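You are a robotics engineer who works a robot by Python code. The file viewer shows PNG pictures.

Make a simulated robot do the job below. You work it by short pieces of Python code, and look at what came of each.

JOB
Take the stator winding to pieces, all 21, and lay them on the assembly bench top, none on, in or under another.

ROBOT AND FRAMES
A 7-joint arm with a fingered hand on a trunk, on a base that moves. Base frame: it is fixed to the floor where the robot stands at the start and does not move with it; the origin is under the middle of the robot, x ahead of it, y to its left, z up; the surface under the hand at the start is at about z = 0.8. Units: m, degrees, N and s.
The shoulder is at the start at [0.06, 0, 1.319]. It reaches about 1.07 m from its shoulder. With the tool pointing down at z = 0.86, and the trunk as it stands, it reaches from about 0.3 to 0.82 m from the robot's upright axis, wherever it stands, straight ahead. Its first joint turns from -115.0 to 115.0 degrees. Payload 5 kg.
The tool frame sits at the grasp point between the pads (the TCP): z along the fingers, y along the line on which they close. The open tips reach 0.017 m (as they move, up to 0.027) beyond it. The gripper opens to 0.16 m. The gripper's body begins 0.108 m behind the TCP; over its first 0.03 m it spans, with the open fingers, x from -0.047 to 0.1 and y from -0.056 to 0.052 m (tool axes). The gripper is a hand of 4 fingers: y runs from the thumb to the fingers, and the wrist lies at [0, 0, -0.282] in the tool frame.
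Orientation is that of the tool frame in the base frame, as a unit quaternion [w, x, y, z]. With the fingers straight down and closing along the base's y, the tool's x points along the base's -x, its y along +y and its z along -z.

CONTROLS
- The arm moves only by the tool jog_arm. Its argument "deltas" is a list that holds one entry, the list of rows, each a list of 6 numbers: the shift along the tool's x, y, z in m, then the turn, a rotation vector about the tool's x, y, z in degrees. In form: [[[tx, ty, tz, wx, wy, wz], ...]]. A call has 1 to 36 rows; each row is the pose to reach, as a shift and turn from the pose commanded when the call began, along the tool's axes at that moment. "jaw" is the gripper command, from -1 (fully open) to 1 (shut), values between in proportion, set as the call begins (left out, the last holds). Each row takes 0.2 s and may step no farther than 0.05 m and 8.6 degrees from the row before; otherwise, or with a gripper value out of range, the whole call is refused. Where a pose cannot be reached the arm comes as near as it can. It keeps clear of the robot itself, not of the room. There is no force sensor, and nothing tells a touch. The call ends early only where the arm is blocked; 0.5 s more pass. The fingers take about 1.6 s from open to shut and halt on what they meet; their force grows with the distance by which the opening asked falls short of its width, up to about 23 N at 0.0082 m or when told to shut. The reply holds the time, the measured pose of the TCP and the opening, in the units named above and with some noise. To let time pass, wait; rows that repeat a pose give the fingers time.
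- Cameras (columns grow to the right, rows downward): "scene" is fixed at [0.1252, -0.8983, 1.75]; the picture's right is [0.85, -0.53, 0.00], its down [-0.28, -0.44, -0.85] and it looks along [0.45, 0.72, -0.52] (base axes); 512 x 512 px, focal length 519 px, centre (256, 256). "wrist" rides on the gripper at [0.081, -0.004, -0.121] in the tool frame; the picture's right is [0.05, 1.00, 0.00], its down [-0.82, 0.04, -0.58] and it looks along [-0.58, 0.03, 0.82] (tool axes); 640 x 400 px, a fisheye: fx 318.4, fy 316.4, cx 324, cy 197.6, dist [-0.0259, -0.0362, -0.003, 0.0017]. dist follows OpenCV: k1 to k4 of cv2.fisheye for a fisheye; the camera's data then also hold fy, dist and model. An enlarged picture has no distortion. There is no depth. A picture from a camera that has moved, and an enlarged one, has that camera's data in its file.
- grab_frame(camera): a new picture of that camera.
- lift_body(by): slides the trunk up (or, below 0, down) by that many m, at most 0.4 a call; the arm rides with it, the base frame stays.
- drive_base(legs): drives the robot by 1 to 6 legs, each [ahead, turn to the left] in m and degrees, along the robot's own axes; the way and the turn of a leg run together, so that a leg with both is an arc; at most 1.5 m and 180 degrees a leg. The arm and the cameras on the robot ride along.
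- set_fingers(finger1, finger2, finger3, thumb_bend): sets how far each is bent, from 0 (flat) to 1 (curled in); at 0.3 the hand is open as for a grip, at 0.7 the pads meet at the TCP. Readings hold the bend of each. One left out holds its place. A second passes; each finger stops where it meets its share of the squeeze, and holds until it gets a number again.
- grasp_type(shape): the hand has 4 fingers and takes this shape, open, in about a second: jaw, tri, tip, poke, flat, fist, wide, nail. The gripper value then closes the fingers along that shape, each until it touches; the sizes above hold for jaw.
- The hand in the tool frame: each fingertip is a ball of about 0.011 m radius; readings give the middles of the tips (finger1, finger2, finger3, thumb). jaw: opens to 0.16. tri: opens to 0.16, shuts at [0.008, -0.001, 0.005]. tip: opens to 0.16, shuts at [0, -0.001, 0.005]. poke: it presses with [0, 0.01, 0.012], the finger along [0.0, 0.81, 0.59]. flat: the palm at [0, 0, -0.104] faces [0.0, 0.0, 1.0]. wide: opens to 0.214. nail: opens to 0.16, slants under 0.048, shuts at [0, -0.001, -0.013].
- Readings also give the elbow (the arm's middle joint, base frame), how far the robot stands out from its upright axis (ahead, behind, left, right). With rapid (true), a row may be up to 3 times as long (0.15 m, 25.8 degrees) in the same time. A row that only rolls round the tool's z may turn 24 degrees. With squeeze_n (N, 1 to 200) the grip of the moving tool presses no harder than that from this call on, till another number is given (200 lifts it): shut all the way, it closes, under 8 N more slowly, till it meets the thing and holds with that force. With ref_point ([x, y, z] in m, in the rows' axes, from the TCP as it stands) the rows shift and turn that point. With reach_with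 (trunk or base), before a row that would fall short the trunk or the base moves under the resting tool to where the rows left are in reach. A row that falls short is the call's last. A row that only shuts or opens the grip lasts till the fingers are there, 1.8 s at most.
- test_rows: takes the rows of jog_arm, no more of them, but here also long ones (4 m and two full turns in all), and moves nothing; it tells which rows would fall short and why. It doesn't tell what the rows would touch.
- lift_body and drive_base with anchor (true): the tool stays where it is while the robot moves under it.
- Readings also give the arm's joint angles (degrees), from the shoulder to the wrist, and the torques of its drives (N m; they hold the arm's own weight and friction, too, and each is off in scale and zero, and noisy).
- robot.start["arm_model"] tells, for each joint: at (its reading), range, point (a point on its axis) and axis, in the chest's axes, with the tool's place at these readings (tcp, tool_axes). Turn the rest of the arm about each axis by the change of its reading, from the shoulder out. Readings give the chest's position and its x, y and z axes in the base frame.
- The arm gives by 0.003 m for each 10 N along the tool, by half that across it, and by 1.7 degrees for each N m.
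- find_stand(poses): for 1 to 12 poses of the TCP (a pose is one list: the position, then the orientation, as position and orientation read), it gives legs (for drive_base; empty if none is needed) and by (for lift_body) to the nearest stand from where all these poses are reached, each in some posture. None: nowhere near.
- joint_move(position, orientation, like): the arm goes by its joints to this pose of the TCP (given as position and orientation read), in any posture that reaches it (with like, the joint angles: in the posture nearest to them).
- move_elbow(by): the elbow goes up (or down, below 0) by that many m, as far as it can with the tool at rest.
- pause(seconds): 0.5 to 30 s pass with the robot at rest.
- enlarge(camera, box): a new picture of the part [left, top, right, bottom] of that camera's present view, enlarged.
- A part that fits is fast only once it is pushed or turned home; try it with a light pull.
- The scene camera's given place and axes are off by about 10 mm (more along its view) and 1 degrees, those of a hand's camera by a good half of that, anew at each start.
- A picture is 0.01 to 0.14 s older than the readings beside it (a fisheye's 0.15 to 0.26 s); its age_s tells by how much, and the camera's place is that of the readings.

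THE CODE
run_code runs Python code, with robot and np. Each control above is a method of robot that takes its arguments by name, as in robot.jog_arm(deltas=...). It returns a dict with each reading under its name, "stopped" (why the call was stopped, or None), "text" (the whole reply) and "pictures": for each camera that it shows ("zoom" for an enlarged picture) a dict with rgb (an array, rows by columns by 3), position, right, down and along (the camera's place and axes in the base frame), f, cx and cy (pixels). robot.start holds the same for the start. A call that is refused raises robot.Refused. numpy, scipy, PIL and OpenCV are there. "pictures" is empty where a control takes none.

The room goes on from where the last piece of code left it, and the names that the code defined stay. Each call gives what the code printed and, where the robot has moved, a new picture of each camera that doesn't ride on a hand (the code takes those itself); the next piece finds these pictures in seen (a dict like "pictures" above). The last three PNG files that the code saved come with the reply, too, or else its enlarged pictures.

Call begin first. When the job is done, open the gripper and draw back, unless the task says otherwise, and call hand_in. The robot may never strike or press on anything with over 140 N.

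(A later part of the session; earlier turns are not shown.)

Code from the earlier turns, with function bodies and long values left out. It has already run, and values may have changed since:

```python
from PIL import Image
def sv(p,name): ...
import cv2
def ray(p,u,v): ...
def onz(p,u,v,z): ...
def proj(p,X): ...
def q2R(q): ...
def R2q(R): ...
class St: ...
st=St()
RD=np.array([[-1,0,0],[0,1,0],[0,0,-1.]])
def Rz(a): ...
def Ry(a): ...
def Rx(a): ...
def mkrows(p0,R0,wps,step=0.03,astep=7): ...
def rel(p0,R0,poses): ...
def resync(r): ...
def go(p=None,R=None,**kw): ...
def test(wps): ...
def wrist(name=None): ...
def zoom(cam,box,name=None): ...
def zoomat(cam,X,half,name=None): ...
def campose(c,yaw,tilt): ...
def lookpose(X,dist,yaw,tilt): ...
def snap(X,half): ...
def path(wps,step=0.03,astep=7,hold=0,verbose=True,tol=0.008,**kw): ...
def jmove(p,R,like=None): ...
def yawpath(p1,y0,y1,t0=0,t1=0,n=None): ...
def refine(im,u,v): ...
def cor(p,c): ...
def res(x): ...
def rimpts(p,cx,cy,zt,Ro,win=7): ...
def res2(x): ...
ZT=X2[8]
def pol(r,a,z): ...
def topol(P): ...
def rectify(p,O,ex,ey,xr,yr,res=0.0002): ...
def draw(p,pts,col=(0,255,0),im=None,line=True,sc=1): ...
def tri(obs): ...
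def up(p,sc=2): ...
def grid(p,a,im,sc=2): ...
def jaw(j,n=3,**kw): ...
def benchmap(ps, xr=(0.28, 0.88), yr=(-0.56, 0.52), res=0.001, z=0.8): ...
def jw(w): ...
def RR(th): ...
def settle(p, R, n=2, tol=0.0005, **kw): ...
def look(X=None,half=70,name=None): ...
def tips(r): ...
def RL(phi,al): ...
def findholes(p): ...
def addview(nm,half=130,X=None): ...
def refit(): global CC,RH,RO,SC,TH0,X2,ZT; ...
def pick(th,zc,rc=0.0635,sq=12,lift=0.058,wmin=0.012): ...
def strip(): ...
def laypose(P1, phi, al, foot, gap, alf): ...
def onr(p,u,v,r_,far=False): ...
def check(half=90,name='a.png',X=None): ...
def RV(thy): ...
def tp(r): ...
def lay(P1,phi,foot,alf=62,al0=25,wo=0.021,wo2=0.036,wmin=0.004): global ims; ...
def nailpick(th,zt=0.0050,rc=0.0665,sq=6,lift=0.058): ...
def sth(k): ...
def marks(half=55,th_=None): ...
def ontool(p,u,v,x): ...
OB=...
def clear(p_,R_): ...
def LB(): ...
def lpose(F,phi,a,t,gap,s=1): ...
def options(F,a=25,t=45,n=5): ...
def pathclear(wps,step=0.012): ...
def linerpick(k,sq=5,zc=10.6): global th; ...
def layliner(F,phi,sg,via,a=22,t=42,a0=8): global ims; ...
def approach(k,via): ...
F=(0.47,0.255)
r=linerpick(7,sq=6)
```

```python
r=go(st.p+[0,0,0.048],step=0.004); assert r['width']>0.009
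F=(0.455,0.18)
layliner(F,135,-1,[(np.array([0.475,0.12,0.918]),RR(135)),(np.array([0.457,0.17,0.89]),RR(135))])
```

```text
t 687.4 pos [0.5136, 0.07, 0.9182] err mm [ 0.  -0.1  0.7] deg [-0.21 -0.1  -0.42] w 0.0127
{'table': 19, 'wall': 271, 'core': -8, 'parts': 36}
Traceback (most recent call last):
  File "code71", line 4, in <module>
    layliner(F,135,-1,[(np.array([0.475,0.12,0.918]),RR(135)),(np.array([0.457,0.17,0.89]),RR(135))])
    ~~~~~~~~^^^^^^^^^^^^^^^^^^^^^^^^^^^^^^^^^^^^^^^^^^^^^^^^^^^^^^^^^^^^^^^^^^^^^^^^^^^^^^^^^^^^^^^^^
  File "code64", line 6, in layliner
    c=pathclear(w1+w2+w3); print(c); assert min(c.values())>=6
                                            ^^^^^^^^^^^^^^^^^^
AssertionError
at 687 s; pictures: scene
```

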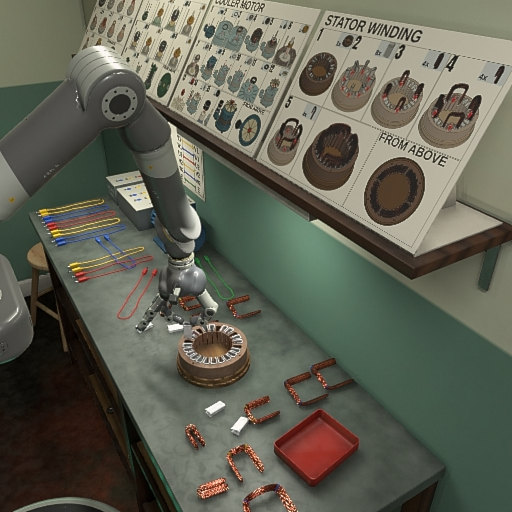

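```python
F=(0.445,0.185)
layliner(F,115,-1,[(np.array([0.475,0.12,0.918]),RR(130)),(np.array([0.447,0.175,0.89]),RR(115))])
```

```text
{'table': 19, 'wall': 271, 'core': 23, 'parts': 32}
t 691.2 pos [0.448, 0.1827, 0.8463] err mm [0.9 2.1 1.3] deg [-0.1  -0.15  0.  ] w 0.0125
t 695.6 pos [0.4265, 0.1655, 0.8357] err mm [0.5 0.7 0.6] deg [-0.45 -0.3  -0.06] w 0.0125
[0.6, 70.6, 3.2, 137.5, -9.9, -78.6, -61.3] [0.4372, -0.0039, 1.3988]
t 700.7 pos [0.4214, 0.1586, 0.9073] err mm [ 1.3  0.2 -0. ] deg [-0.47 -0.2  -0.03] w 0.0257
at 701 s; pictures: scene, a.png, c.png
```

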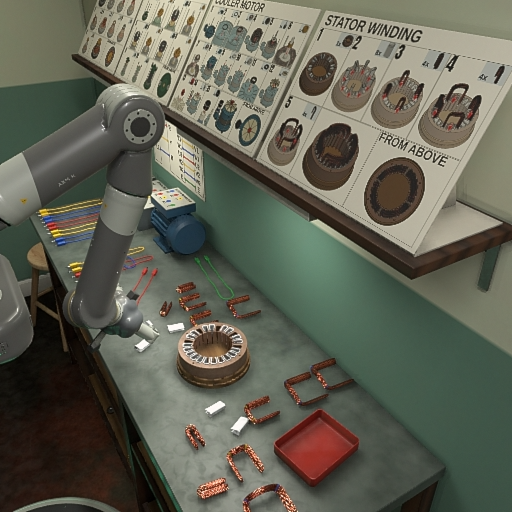

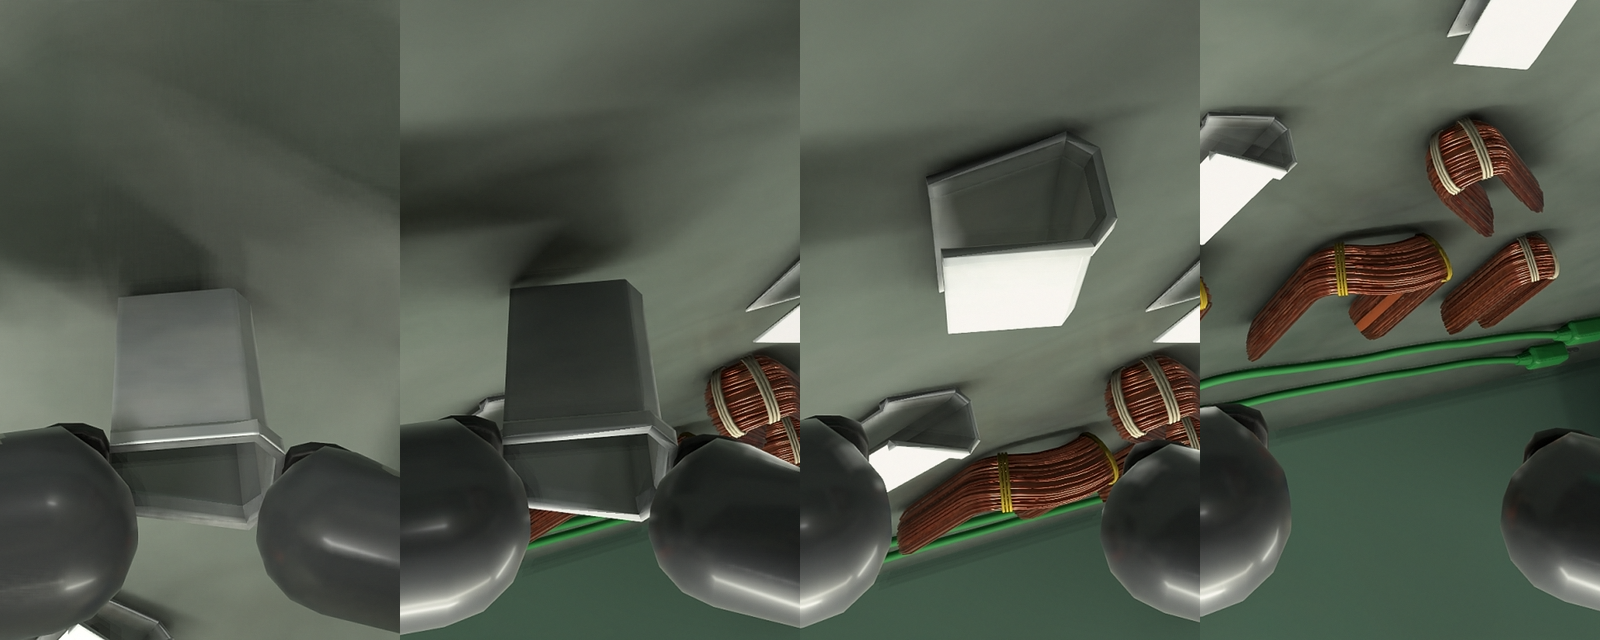

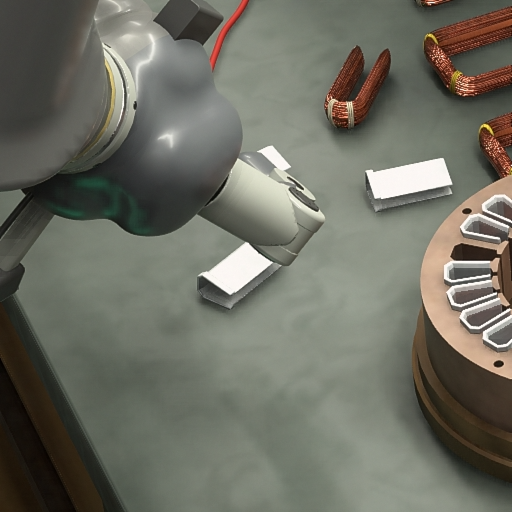

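```python
OB.append((.405,.46,.145,.2,.014))
approach(16,[(np.array([0.46,0.16,0.915]),Rz(25)@Rx(8)@Ry(-15)@RD),(np.array([0.52,0.10,0.94]),RR(80)),(np.array([0.54,0.05,0.94]),RR(10)),(np.array([0.56,0.0,0.93]),RR(-55))])
r=linerpick(16,sq=6)
```

```text
{'table': 86, 'wall': 155, 'core': 32, 'parts': 64}
t 709.4 pos [0.5682, -0.0383, 0.9005] err mm [-1.6  0.5  0.5] deg [-0.45 -0.14 -0.29] w 0.0257
[-10.1, 50.6, -17.1, 107.9, 22.9, 29.8, 48.7] [-0.914, 0.076]
open [0.5708, -0.0396, 0.8615] [array([ 92.7, -84.5,  10.9]), array([ 41.1, -84. ,  12.4])] -84.8
grip [0.5707, -0.0393, 0.8617] 0.0137 [array([ 83.5, -84.3,  11.1]), array([ 44.9, -83.7,  12.4])]
up [0.5703, -0.0391, 0.8699] 0.0132 [array([ 83.3, -84.5,  19.3]), array([ 43.3, -84.5,  20.9])]
at 720 s; pictures: scene, b.png
```

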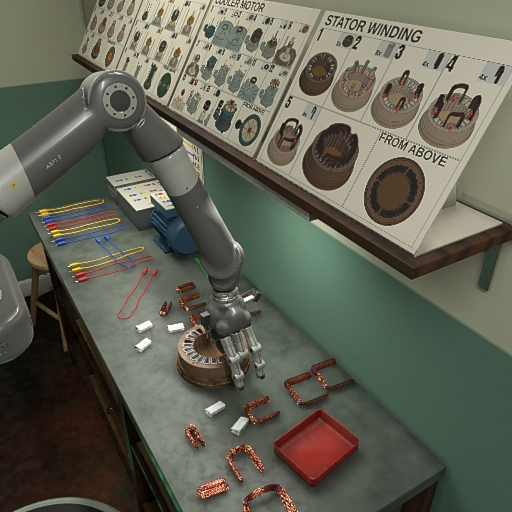

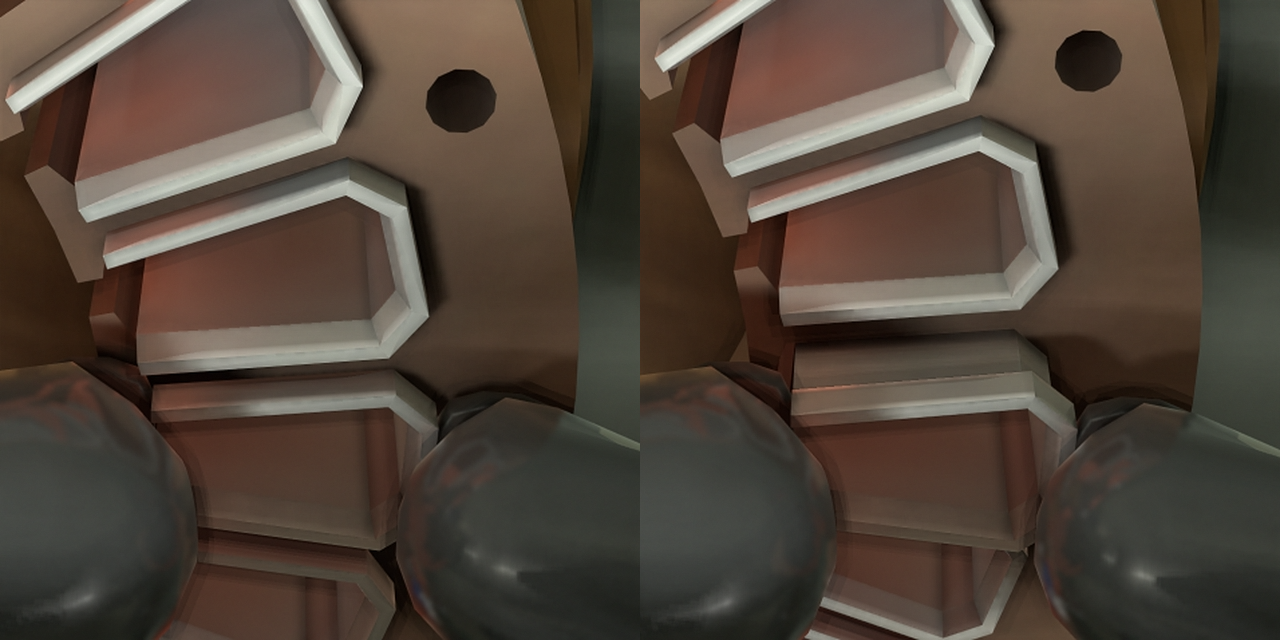

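```python
r=go(st.p+[0,0,0.048],step=0.004); assert r['width']>0.009
F=(0.41,-0.095)
layliner(F,-135,1,[(np.array([0.50,-0.08,0.918]),RR(-105)),(np.array([0.43,-0.095,0.89]),RR(-130))])
```

```text
t 722.5 pos [0.5692, -0.0388, 0.9189] err mm [-0.9  1.1  2.3] deg [-0.45 -0.25 -0.06] w 0.0131
{'table': 19, 'wall': 169, 'core': 18, 'parts': 41}
t 726.9 pos [0.4118, -0.0898, 0.8475] err mm [-1.6  1.8  2.5] deg [-0.06  0.04 -0.27] w 0.0128
t 731.4 pos [0.399, -0.0681, 0.835] err mm [-0.   1.4 -0.1] deg [-0.41 -0.39 -0.31] w 0.0129
[-43.8, 70.3, -14.6, 130.2, 89.6, -36.7, 98.8] [0.3417, 0.2578, 1.3978]
t 736.3 pos [0.3964, -0.0601, 0.9063] err mm [ 0.7  1.4 -1. ] deg [-0.21 -0.2  -0.32] w 0.0254
at 737 s; pictures: scene, a.png, c.png
```

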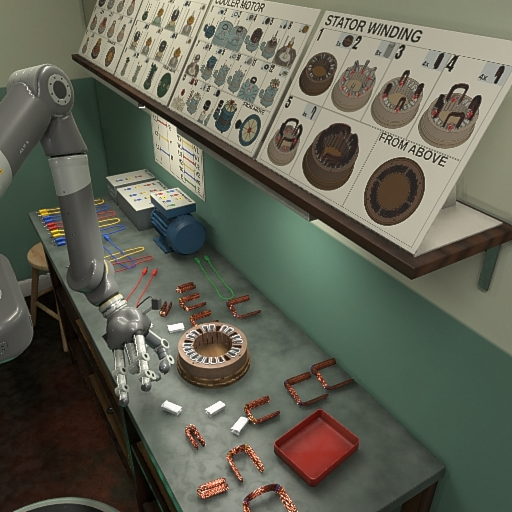

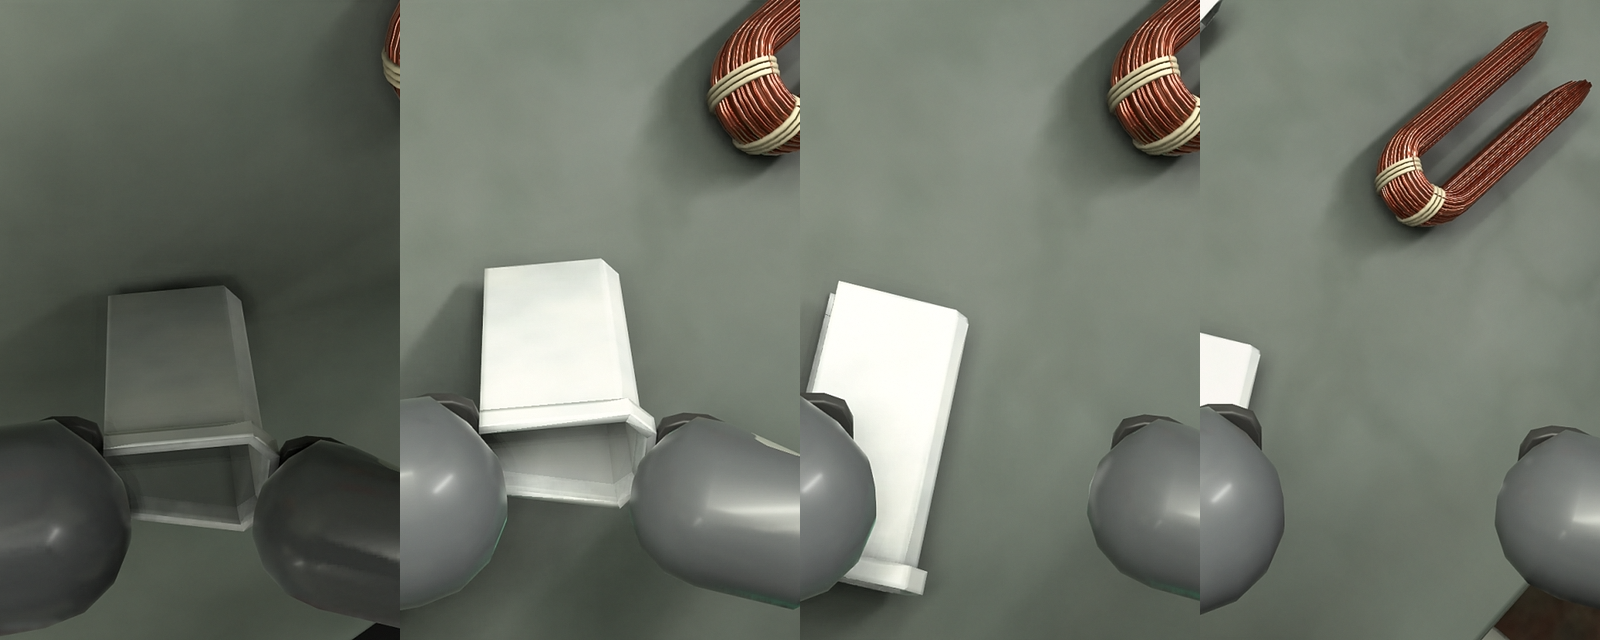

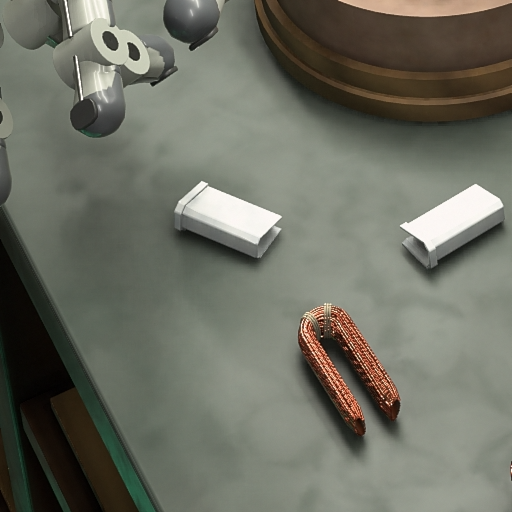

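```python
OB.append((.39,.435,-.09,-.035,.014))
approach(13,[(np.array([0.44,-0.06,0.915]),Rz(-220)@Rx(8)@Ry(15)@RD),(np.array([0.49,-0.04,0.925]),RR(-130))])
r=linerpick(13,sq=6)
```

```text
{'table': 86, 'wall': 229, 'core': 32, 'parts': 72}
t 739.3 pos [0.5197, -0.0236, 0.901] err mm [-1.1 -0.1  1. ] deg [-0.25 -0.03 -0.2 ] w 0.0254
[-26.1, 52.5, -33.0, 116.9, 52.2, 34.1, 68.6] [-0.914, 0.076]
open [0.5208, -0.0241, 0.8625] [array([  91.6, -129.7,   10.7]), array([  41.4, -127.6,   13.6])] -129.8
grip [0.5208, -0.024, 0.8626] 0.013 [array([  82.1, -129.7,   11.4]), array([  44.1, -129.3,   13.8])]
up [0.5212, -0.0224, 0.8709] 0.0127 [array([  81.9, -129.9,   18.7]), array([  43.1, -130.5,   20.5])]
at 748 s; pictures: scene, b.png
```

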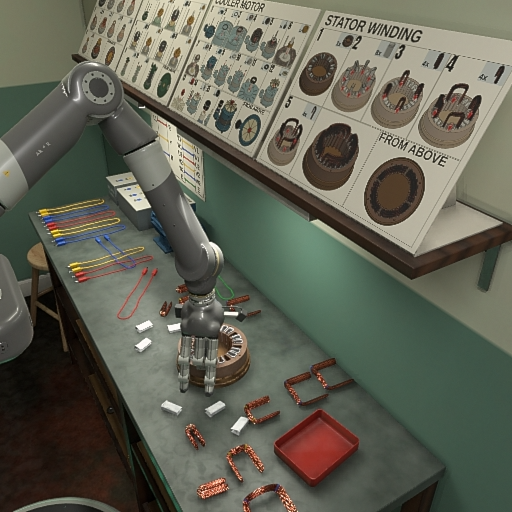

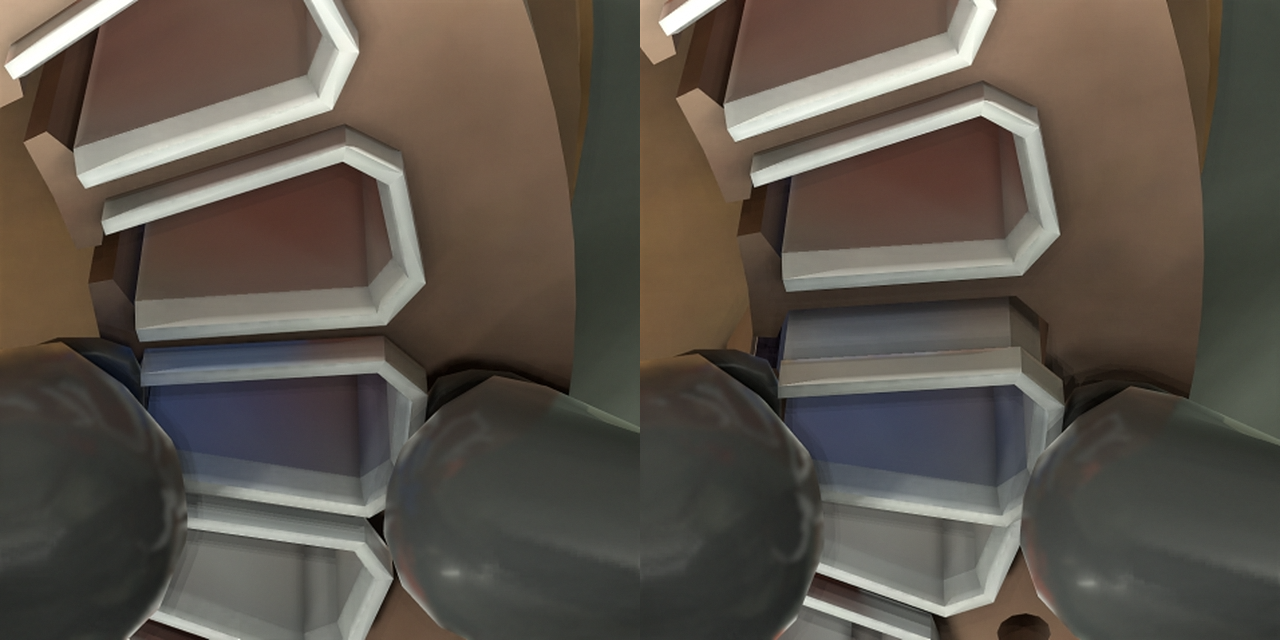

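```python
r=go(st.p+[0,0,0.048],step=0.004); assert r['width']>0.009
F=(0.39,-0.005)
layliner(F,-128,1,[(np.array([0.45,-0.015,0.918]),RR(-128)),(np.array([0.40,-0.005,0.89]),RR(-128))])
```

```text
t 750.8 pos [0.5191, -0.0229, 0.9191] err mm [-1.7  0.6  1.1] deg [-0.12 -0.32 -0.35] w 0.0126
{'table': 19, 'wall': 241, 'core': 31, 'parts': 38}
t 754.4 pos [0.3932, -0.0014, 0.845] err mm [ 0.2 -0.2 -0. ] deg [-0.27 -0.38 -0.26] w 0.0126
t 758.9 pos [0.3744, 0.0198, 0.8362] err mm [-1.6  0.9  1.1] deg [-0.34 -0.05 -0.26] w 0.0126
[-49.3, 67.9, -5.2, 129.9, 100.8, -45.5, 95.5] [0.3069, 0.2801, 1.4165]
t 763.8 pos [0.3711, 0.0269, 0.9074] err mm [-0.6  0.4  0.1] deg [-0.13 -0.04 -0.07] w 0.026
at 764 s; pictures: scene, a.png, c.png
```

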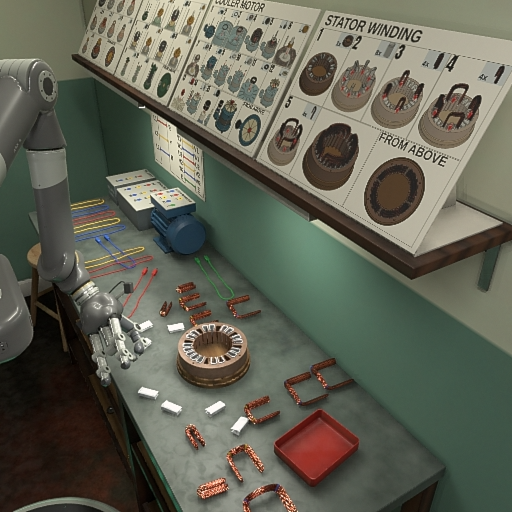

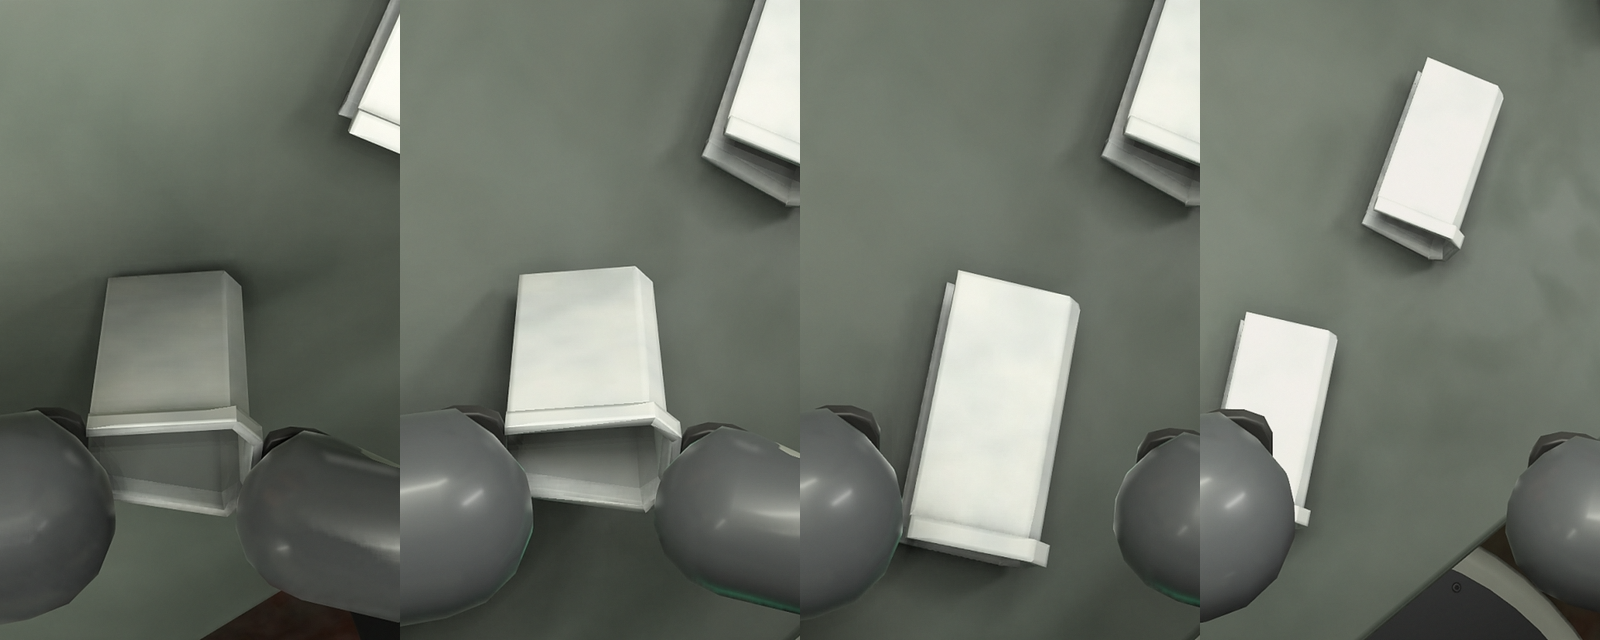

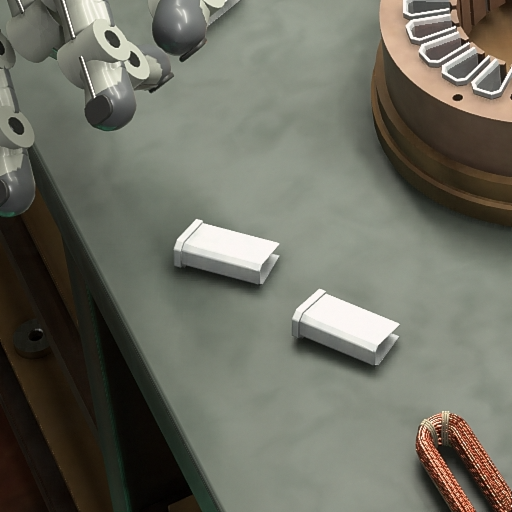

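```python
OB.append((.355,.405,-.015,.04,.014))
approach(10,[(np.array([0.42,0.02,0.915]),Rz(-220)@Rx(8)@Ry(15)@RD),(np.array([0.47,0.02,0.925]),RR(-150))])
r=linerpick(10,sq=6)
```

```text
{'table': 86, 'wall': 265, 'core': 32, 'parts': 72}
t 767.3 pos [0.4972, 0.0233, 0.9005] err mm [0.2 1.4 0.5] deg [-0.15 -0.17 -0.27] w 0.026
[12.5, 46.3, 17.4, 121.0, 142.0, -21.8, 42.1] [-0.914, 0.076]
open [0.4967, 0.0226, 0.8612] [array([  90.8, -175.7,   10.3]), array([  41.7, -176.6,   12.1])] -174.8
grip [0.4971, 0.0223, 0.8613] 0.0142 [array([  83.4, -174.8,   10. ]), array([  43.9, -175.8,   12.2])]
up [0.4967, 0.0219, 0.8699] 0.0141 [array([  83.8, -174.6,   18.6]), array([  44.3, -175.3,   20.8])]
at 779 s; pictures: scene, b.png
```

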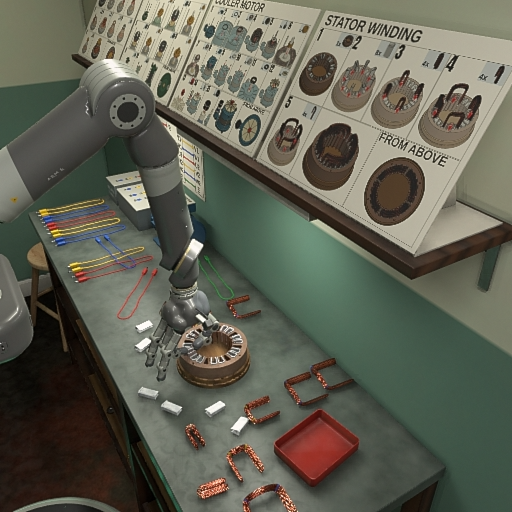

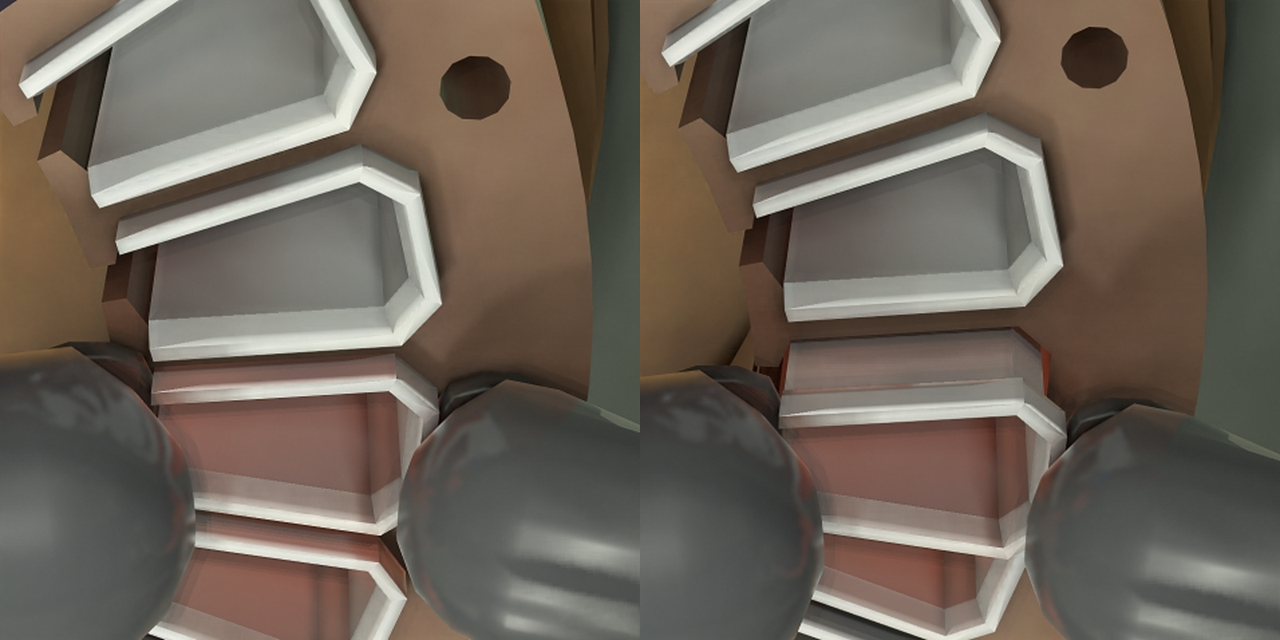

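```python
r=go(st.p+[0,0,0.048],step=0.004); assert r['width']>0.009
F=(0.41,0.065)
layliner(F,-122,1,[(np.array([0.45,0.045,0.918]),RR(-145)),(np.array([0.415,0.065,0.89]),RR(-122))])
```

```text
t 781.7 pos [0.4962, 0.0225, 0.9169] err mm [-1.4  0.9  0. ] deg [-0.39 -0.26 -0.11] w 0.014
{'table': 19, 'wall': 273, 'core': 47, 'parts': 6}
t 785.9 pos [0.4117, 0.0701, 0.8459] err mm [-0.9  1.   0.9] deg [-0.27 -0.09 -0.35] w 0.014
t 790.3 pos [0.3931, 0.0869, 0.8336] err mm [-0.5 -0.4 -1.5] deg [-0.21 -0.29 -0.26] w 0.0141
[-53.9, 67.0, -3.4, 124.3, 108.6, -48.0, 86.7] [0.2819, 0.298, 1.4189]
t 795.0 pos [0.3883, 0.0951, 0.9075] err mm [-0.2  0.7  0.2] deg [ 0.05 -0.19 -0.2 ] w 0.026
at 795 s; pictures: scene, a.png, c.png
```

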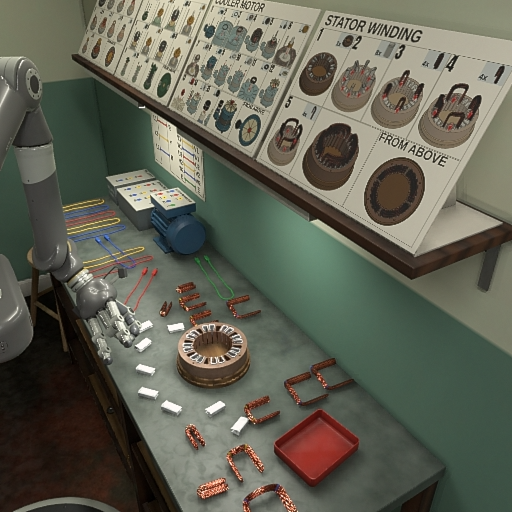

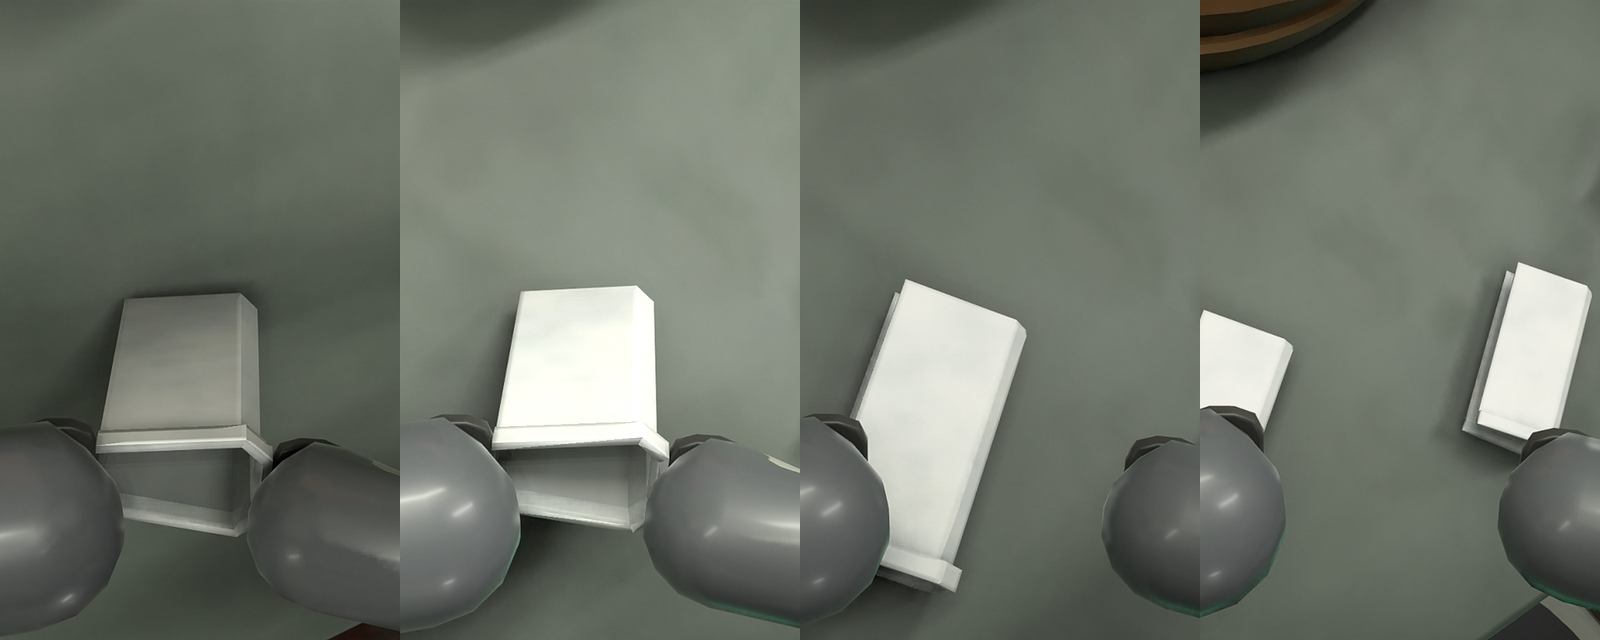

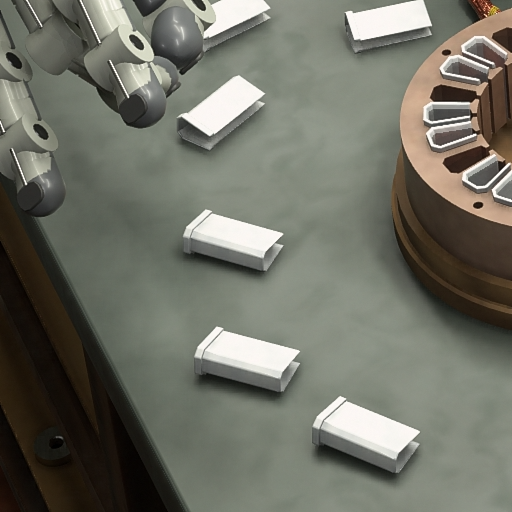

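```python
OB.append((.38,.425,.055,.11,.014))
wps=[(np.array([0.44,0.09,0.92]),Rz(-210)@Rx(8)@Ry(15)@RD),(np.array([0.50,0.05,0.98]),RR(-110))]
t=test(wps); assert 'every row' in t['text']; path(wps,step=0.025)
jmove([0.53,0.0,0.98],RR(-20),like=[0,40,0,115,0,30,10])
robot.grasp_type(shape='jaw')
C0=pol(0,0,ZT)
p_,R_=lookpose(C0,0.25,-90,33); path([(p_,R_)]); print(st.last['joint angles'],st.last['elbow'])
check(half=125,name='a.png',X=C0)
p_,R_=lookpose([0.66,-0.18,0.81],0.27,-180,20); print(p_,p_+R_@[0,0,-0.282])
wps=[(np.array([0.58,-0.1,0.96]),Rz(-135)@Ry(25)@RD),(p_,R_)]
t=test(wps); assert 'every row' in t['text']; path(wps,step=0.025); print(st.last['joint angles'],st.last['elbow'])
robot.pause(seconds=0.5); PA=look(np.array([0.68,-0.18,0.81]),half=190,name='b.png')
```

```text
every row is in reach
fingertips at the last pose, as now bent (base frame): [[0.485, -0.076, 0.995], [0.491, 0.03, 0.993], [0.428, -0.056, 0.996], [0.508, 0.076, 0.995]]
t 797.7 pos [0.4983, 0.0514, 0.982] err mm [-1.7  1.4  2. ] deg [-0.13 -0.09 -0.15] w 0.026
None [0.5303, -0.0002, 0.98] [-3.3, 35.8, -3.9, 117.6, -2.7, 30.9, 7.9] [0.3158, 0.0092, 1.5956]
t 805.3 pos [0.5587, 0.0362, 0.9698] err mm [-1.6  0.4  2.7] deg [-0.21  0.03  0.18] w 0.1591
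[37.5, 51.5, 29.8, 107.9, 4.1, 41.2, -39.6] [0.33, -0.18, 1.5169]
[ 0.6964 -0.1759  0.9289] [ 0.5999 -0.1759  1.1939]
every row is in reach
fingertips at the last pose, as now bent (base frame): [[0.727, -0.267, 0.934], [0.698, -0.266, 0.923], [0.67, -0.266, 0.913], [0.698, -0.083, 0.925]]
t 809.1 pos [0.6962, -0.1779, 0.928] err mm [-0.2 -2.  -0.9] deg [ 0.34 -0.04  0.06] w 0.1591
[12.3, 53.0, -7.9, 96.1, 41.4, 19.1, 26.3] [0.3827, -0.0729, 1.5056]
at 810 s; pictures: scene, a.png, b.png
```

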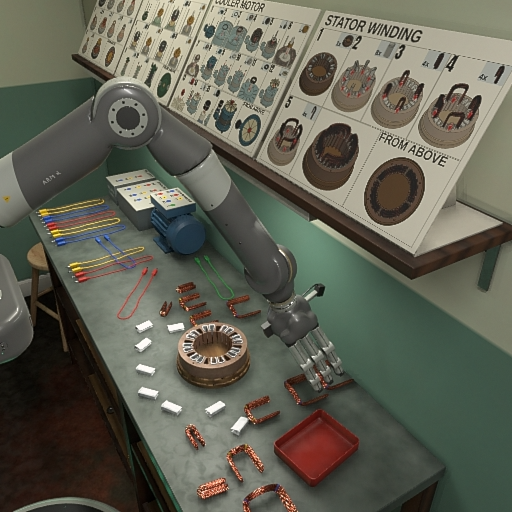

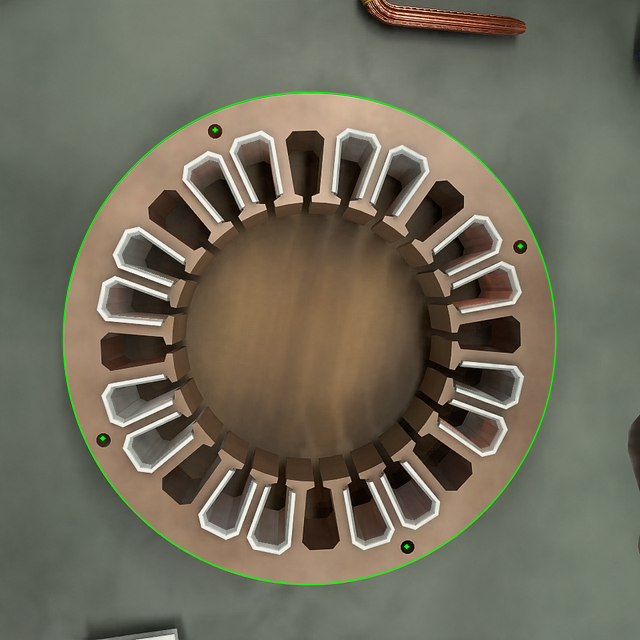

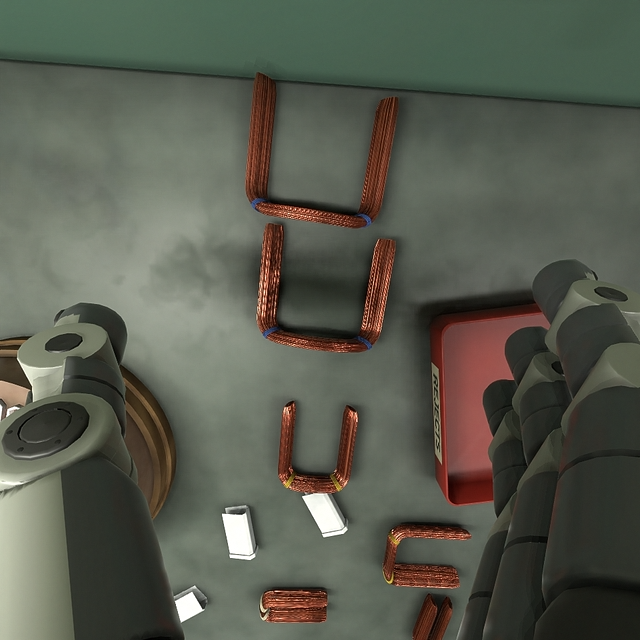

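```python
PB=look(np.array([0.77,-0.17,0.81]),half=95,name='a.png')
p_,R_=lookpose([0.55,-0.19,0.81],0.24,-180,33); print(p_,p_+R_@[0,0,-0.282])
wps=[(p_,R_)]; print(pathclear(wps))
t=test(wps); assert 'every row' in t['text']; path(wps,step=0.025); print(st.last['joint angles'],st.last['elbow'])
robot.pause(seconds=0.5); PC=look(np.array([0.55,-0.19,0.81]),half=120)
def topmap(p,xr,yr,z,res=0.0003):
    im=rectify(p,np.array([0,0,z]),[0,-1,0],[1,0,0],(-yr[1],-yr[0]),xr,res)
    for x in np.arange(np.ceil(xr[0]*50)/50,xr[1],0.02):
        v=int(round((xr[1]-x)/res)); cv2.line(im,(0,v),(im.shape[1],v),(0,200,200),1); cv2.putText(im,'%.2f'%x,(2,v-2),0,0.45,(255,255,0))
    for y in np.arange(np.ceil(yr[0]*50)/50,yr[1],0.02):
        u=int(round((yr[1]-y)/res)); cv2.line(im,(u,0),(u,im.shape[0]),(0,200,200),1); cv2.putText(im,'%.2f'%y,(u+2,12),0,0.45,(255,255,0))
    return im
Image.fromarray(topmap(PB,(0.66,0.86),(-0.25,-0.09),0.815)).save('a.png')
Image.fromarray(topmap(PC,(0.45,0.65),(-0.28,-0.09),0.812)).save('b.png')
```

```text
[ 0.5575 -0.1868  0.9041] [ 0.4039 -0.1868  1.1406]
{'table': 74, 'wall': 97, 'core': 83, 'parts': 40}
every row is in reach
fingertips at the last pose, as now bent (base frame): [[0.586, -0.278, 0.916], [0.561, -0.277, 0.899], [0.536, -0.277, 0.883], [0.56, -0.094, 0.901]]
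t 811.2 pos [0.5594, -0.1866, 0.9047] err mm [1.9 0.2 0.6] deg [-0.15  0.12 -0.28] w 0.1591
[67.0, 61.0, 40.1, 125.8, 29.6, -28.5, 23.3] [0.2205, -0.3127, 1.4671]
at 812 s; pictures: scene, a.png, b.png
```

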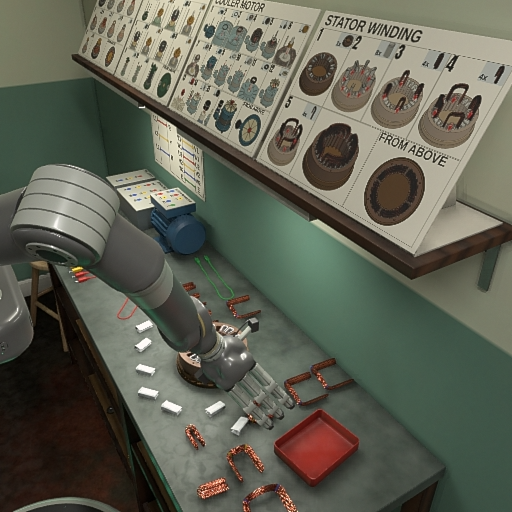

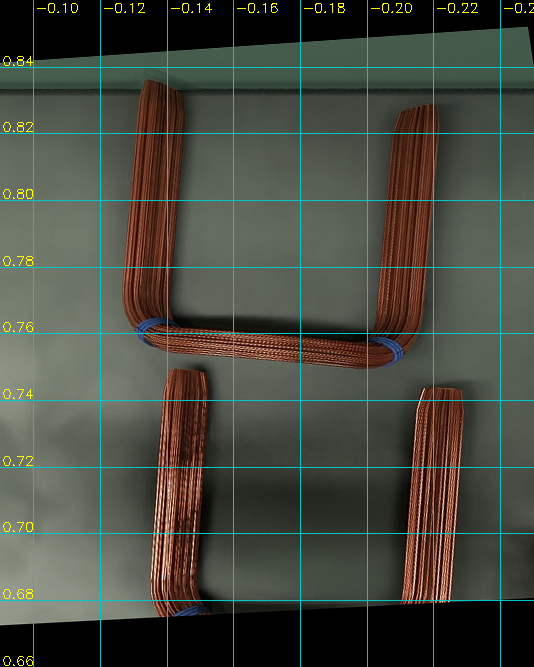

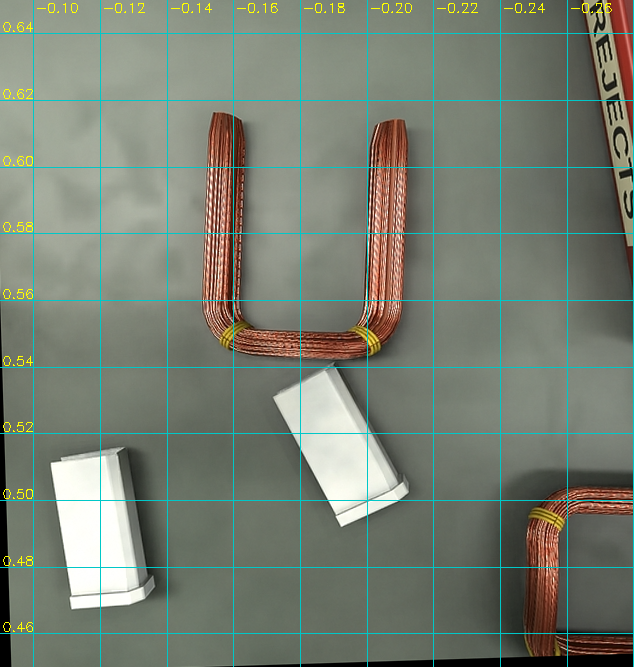

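```python
wps=[(np.array([0.56,-0.18,0.93]),RR(-70))]; path(wps,step=0.025)
jmove([0.53,-0.15,0.94],RR(60),like=[15,42,0,115,0,28,-80])
robot.grasp_type(shape='tip'); r=jaw(jw(0.036),n=2,squeeze_n=3)
G=np.array([0.5165,-0.1905,0]); az=118
path([(G+[0,0,0.90],RR(az)),(G+[0,0,0.84],RR(az))],step=0.015); print(st.last['joint angles'])
r=robot.pause(seconds=0.5); p=look(half=80); im=draw(p,[np.array([P[0],P[1],0.811]) for P in tips(r)[[1,3]]],(0,255,255)); Image.fromarray(im).save('a.png'); print(tips(r))
zoomat('scene',st.p+[0,0.03,0],50,'c.png');
```

```text
t 813.6 pos [0.5596, -0.1801, 0.9309] err mm [-0.4 -0.1  0.9] deg [ 0.04 -0.23  0.04] w 0.1591
None [0.5298, -0.1495, 0.9398] [18.3, 42.9, 0.7, 112.3, -8.5, 28.7, -84.0] [0.3363, -0.0924, 1.5626]
t 824.2 pos [0.5179, -0.1908, 0.8405] err mm [ 1.4 -0.3  0.5] deg [0.   0.   0.13] w 0.0357
[30.3, 56.9, 8.9, 106.7, -29.9, 21.0, -125.2]
[[ 0.4343 -0.0964  0.853 ]
 [ 0.504  -0.1655  0.8342]
 [ 0.4859 -0.0672  0.8554]
 [ 0.5324 -0.2184  0.8365]]
at 825 s; pictures: scene, a.png, c.png
```

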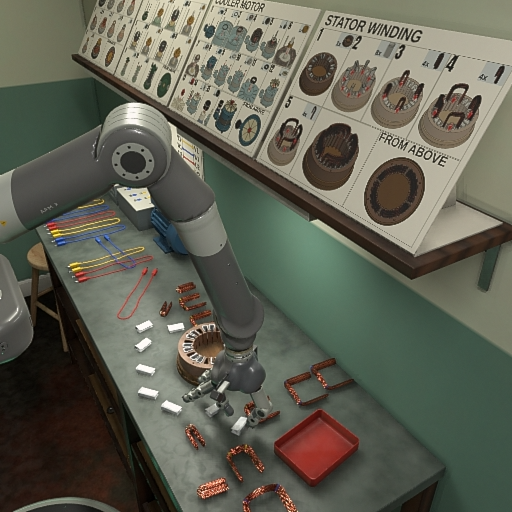

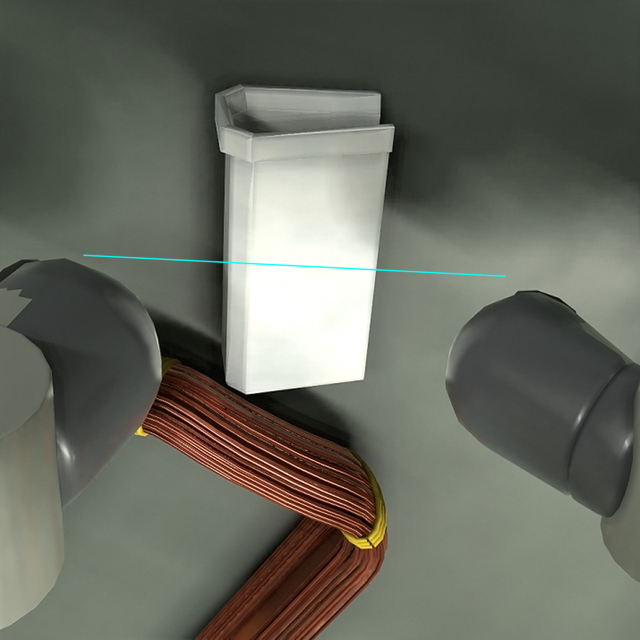

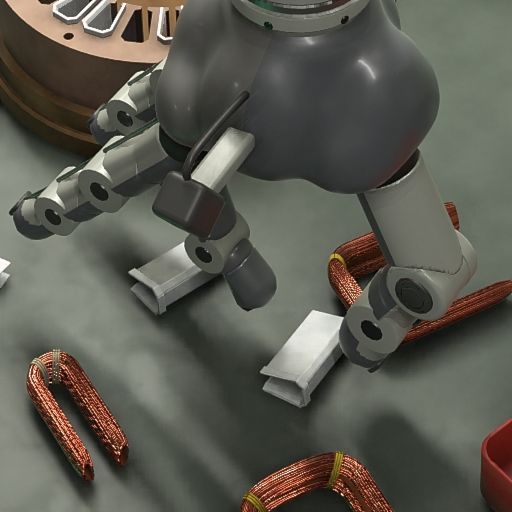

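```python
G2=G-0.006*np.array([np.cos(np.radians(28)),np.sin(np.radians(28)),0])
r=go(G2+[0,0,0.835],step=0.004); r=go(G2+[0,0,0.8185],step=0.003); print(tips(r))
r=jaw(jw(0.014),n=8,squeeze_n=3); r=robot.pause(seconds=0.5); print(r['width'],tips(r)); a=look(half=80)['rgb']
r=path([(st.p+[0,0,0.002],st.R),(st.p+[-0.027,-0.003,0.002],st.R),(st.p+[-0.027,-0.003,0],st.R)],step=0.003); robot.pause(seconds=0.5); b=look(half=80)['rgb']
Image.fromarray(np.hstack([a,b])).save('a.png'); zoomat('scene',st.p+[0,0.03,0],50,'c.png');
```

```text
t 825.4 pos [0.5119, -0.1937, 0.8349] err mm [ 0.7 -0.4 -0.1] deg [0.   0.   0.13] w 0.0357
t 826.9 pos [0.5111, -0.1939, 0.8189] err mm [-0.1 -0.6  0.4] deg [-0.06 -0.25  0.13] w 0.0359
[[ 0.4273 -0.0996  0.8311]
 [ 0.4971 -0.1687  0.8127]
 [ 0.4789 -0.0704  0.8337]
 [ 0.5258 -0.2201  0.8147]]
0.0201 [[ 0.4322 -0.1104  0.8222]
 [ 0.5017 -0.179   0.8136]
 [ 0.484  -0.0799  0.8248]
 [ 0.5208 -0.2137  0.8143]]
t 832.2 pos [0.4852, -0.197, 0.82] err mm [ 1.  -0.7  1.5] deg [ 0.03 -0.11  0.02] w 0.0194
at 833 s; pictures: scene, a.png, c.png
```

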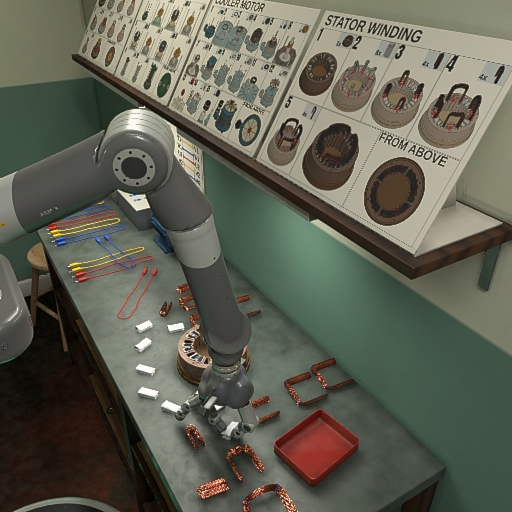

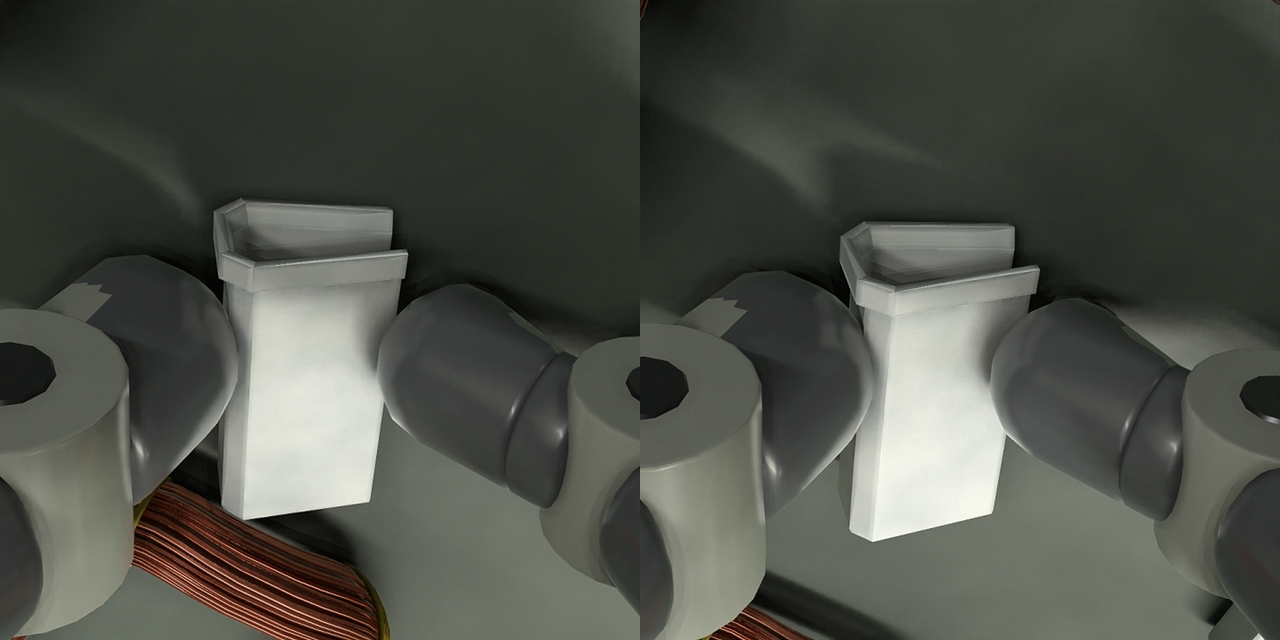

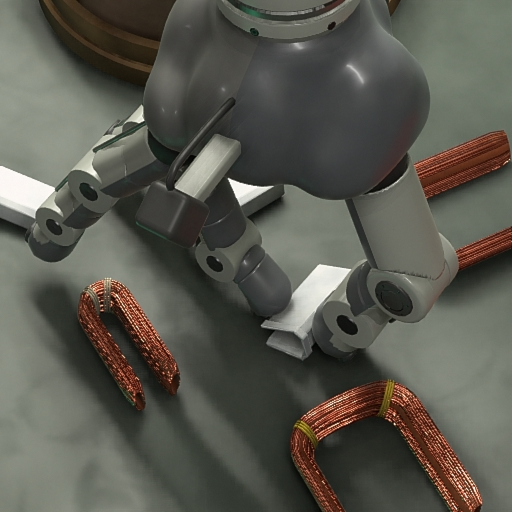

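```python
r=jaw(jw(0.032),n=2); r=go(st.p+[0,0,0.09],step=0.01)
A2=onz(PA,315,342,0.822); A1=onz(PA,311,214,0.822); print(A2,A1, onz(PA,268,334,0.815),onz(PA,365,343,0.815))
R2=RL(-4,18); T2=np.array([A2[0],A2[1],0.8215])-R2@np.array([0,-0.001,0.005])
wps=[(np.array([0.60,-0.18,0.91]),RL(50,8)),(T2+[0,0,0.06],R2),(T2+[0,0,0.03],R2)]
print(pathclear(wps)); print(clear(T2,R2),clear(T2-[0.03,0,0],R2))
t=test(wps+[(T2,R2)]); assert 'every row' in t['text']
r=path(wps,step=0.02); print(r['joint angles'],r['elbow'])
r=robot.pause(seconds=0.5); p=look(half=90); im=draw(p,[np.array([P[0],P[1],0.8215]) for P in tips(r)[[1,3]]],(0,255,255)); Image.fromarray(im).save('a.png'); print(tips(r))
zoomat('scene',st.p+[0,0.0,0],55,'c.png');
```

```text
t 836.7 pos [0.4842, -0.1982, 0.9074] err mm [-0.  -1.9 -1.1] deg [-0.19 -0.17  0.02] w 0.0325
[ 0.6703 -0.1775  0.822 ] [ 0.7563 -0.1704  0.822 ] [ 0.6727 -0.1433  0.815 ] [ 0.6695 -0.2143  0.815 ]
{'table': 49, 'wall': 46, 'core': 40, 'parts': 26}
{'table': np.float64(0.018963744198721613), 'wall': np.float64(0.04620736453867659), 'core': np.float64(0.06768973273233689), 'parts': np.float64(-0.004036255801278388)} {'table': np.float64(0.018963744198721613), 'wall': np.float64(0.07620736453867662), 'core': np.float64(0.062015197788804), 'parts': np.float64(-0.004036255801278388)}
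every row is in reach
fingertips at the last pose, as now bent (base frame): [[0.786, -0.155, 0.88], [0.696, -0.179, 0.829], [0.782, -0.215, 0.88], [0.645, -0.176, 0.814]]
t 841.2 pos [0.6704, -0.1766, 0.8566] err mm [0.7 0.8 0. ] deg [0.05 0.01 0.07] w 0.0325
[18.5, 59.8, 0.6, 96.2, 28.4, 8.7, -46.3] [0.3967, -0.1095, 1.4659]
[[ 0.7861 -0.1543  0.9081]
 [ 0.6964 -0.1785  0.8571]
 [ 0.7829 -0.2141  0.9078]
 [ 0.6457 -0.1743  0.8419]]
at 842 s; pictures: scene, a.png, c.png
```

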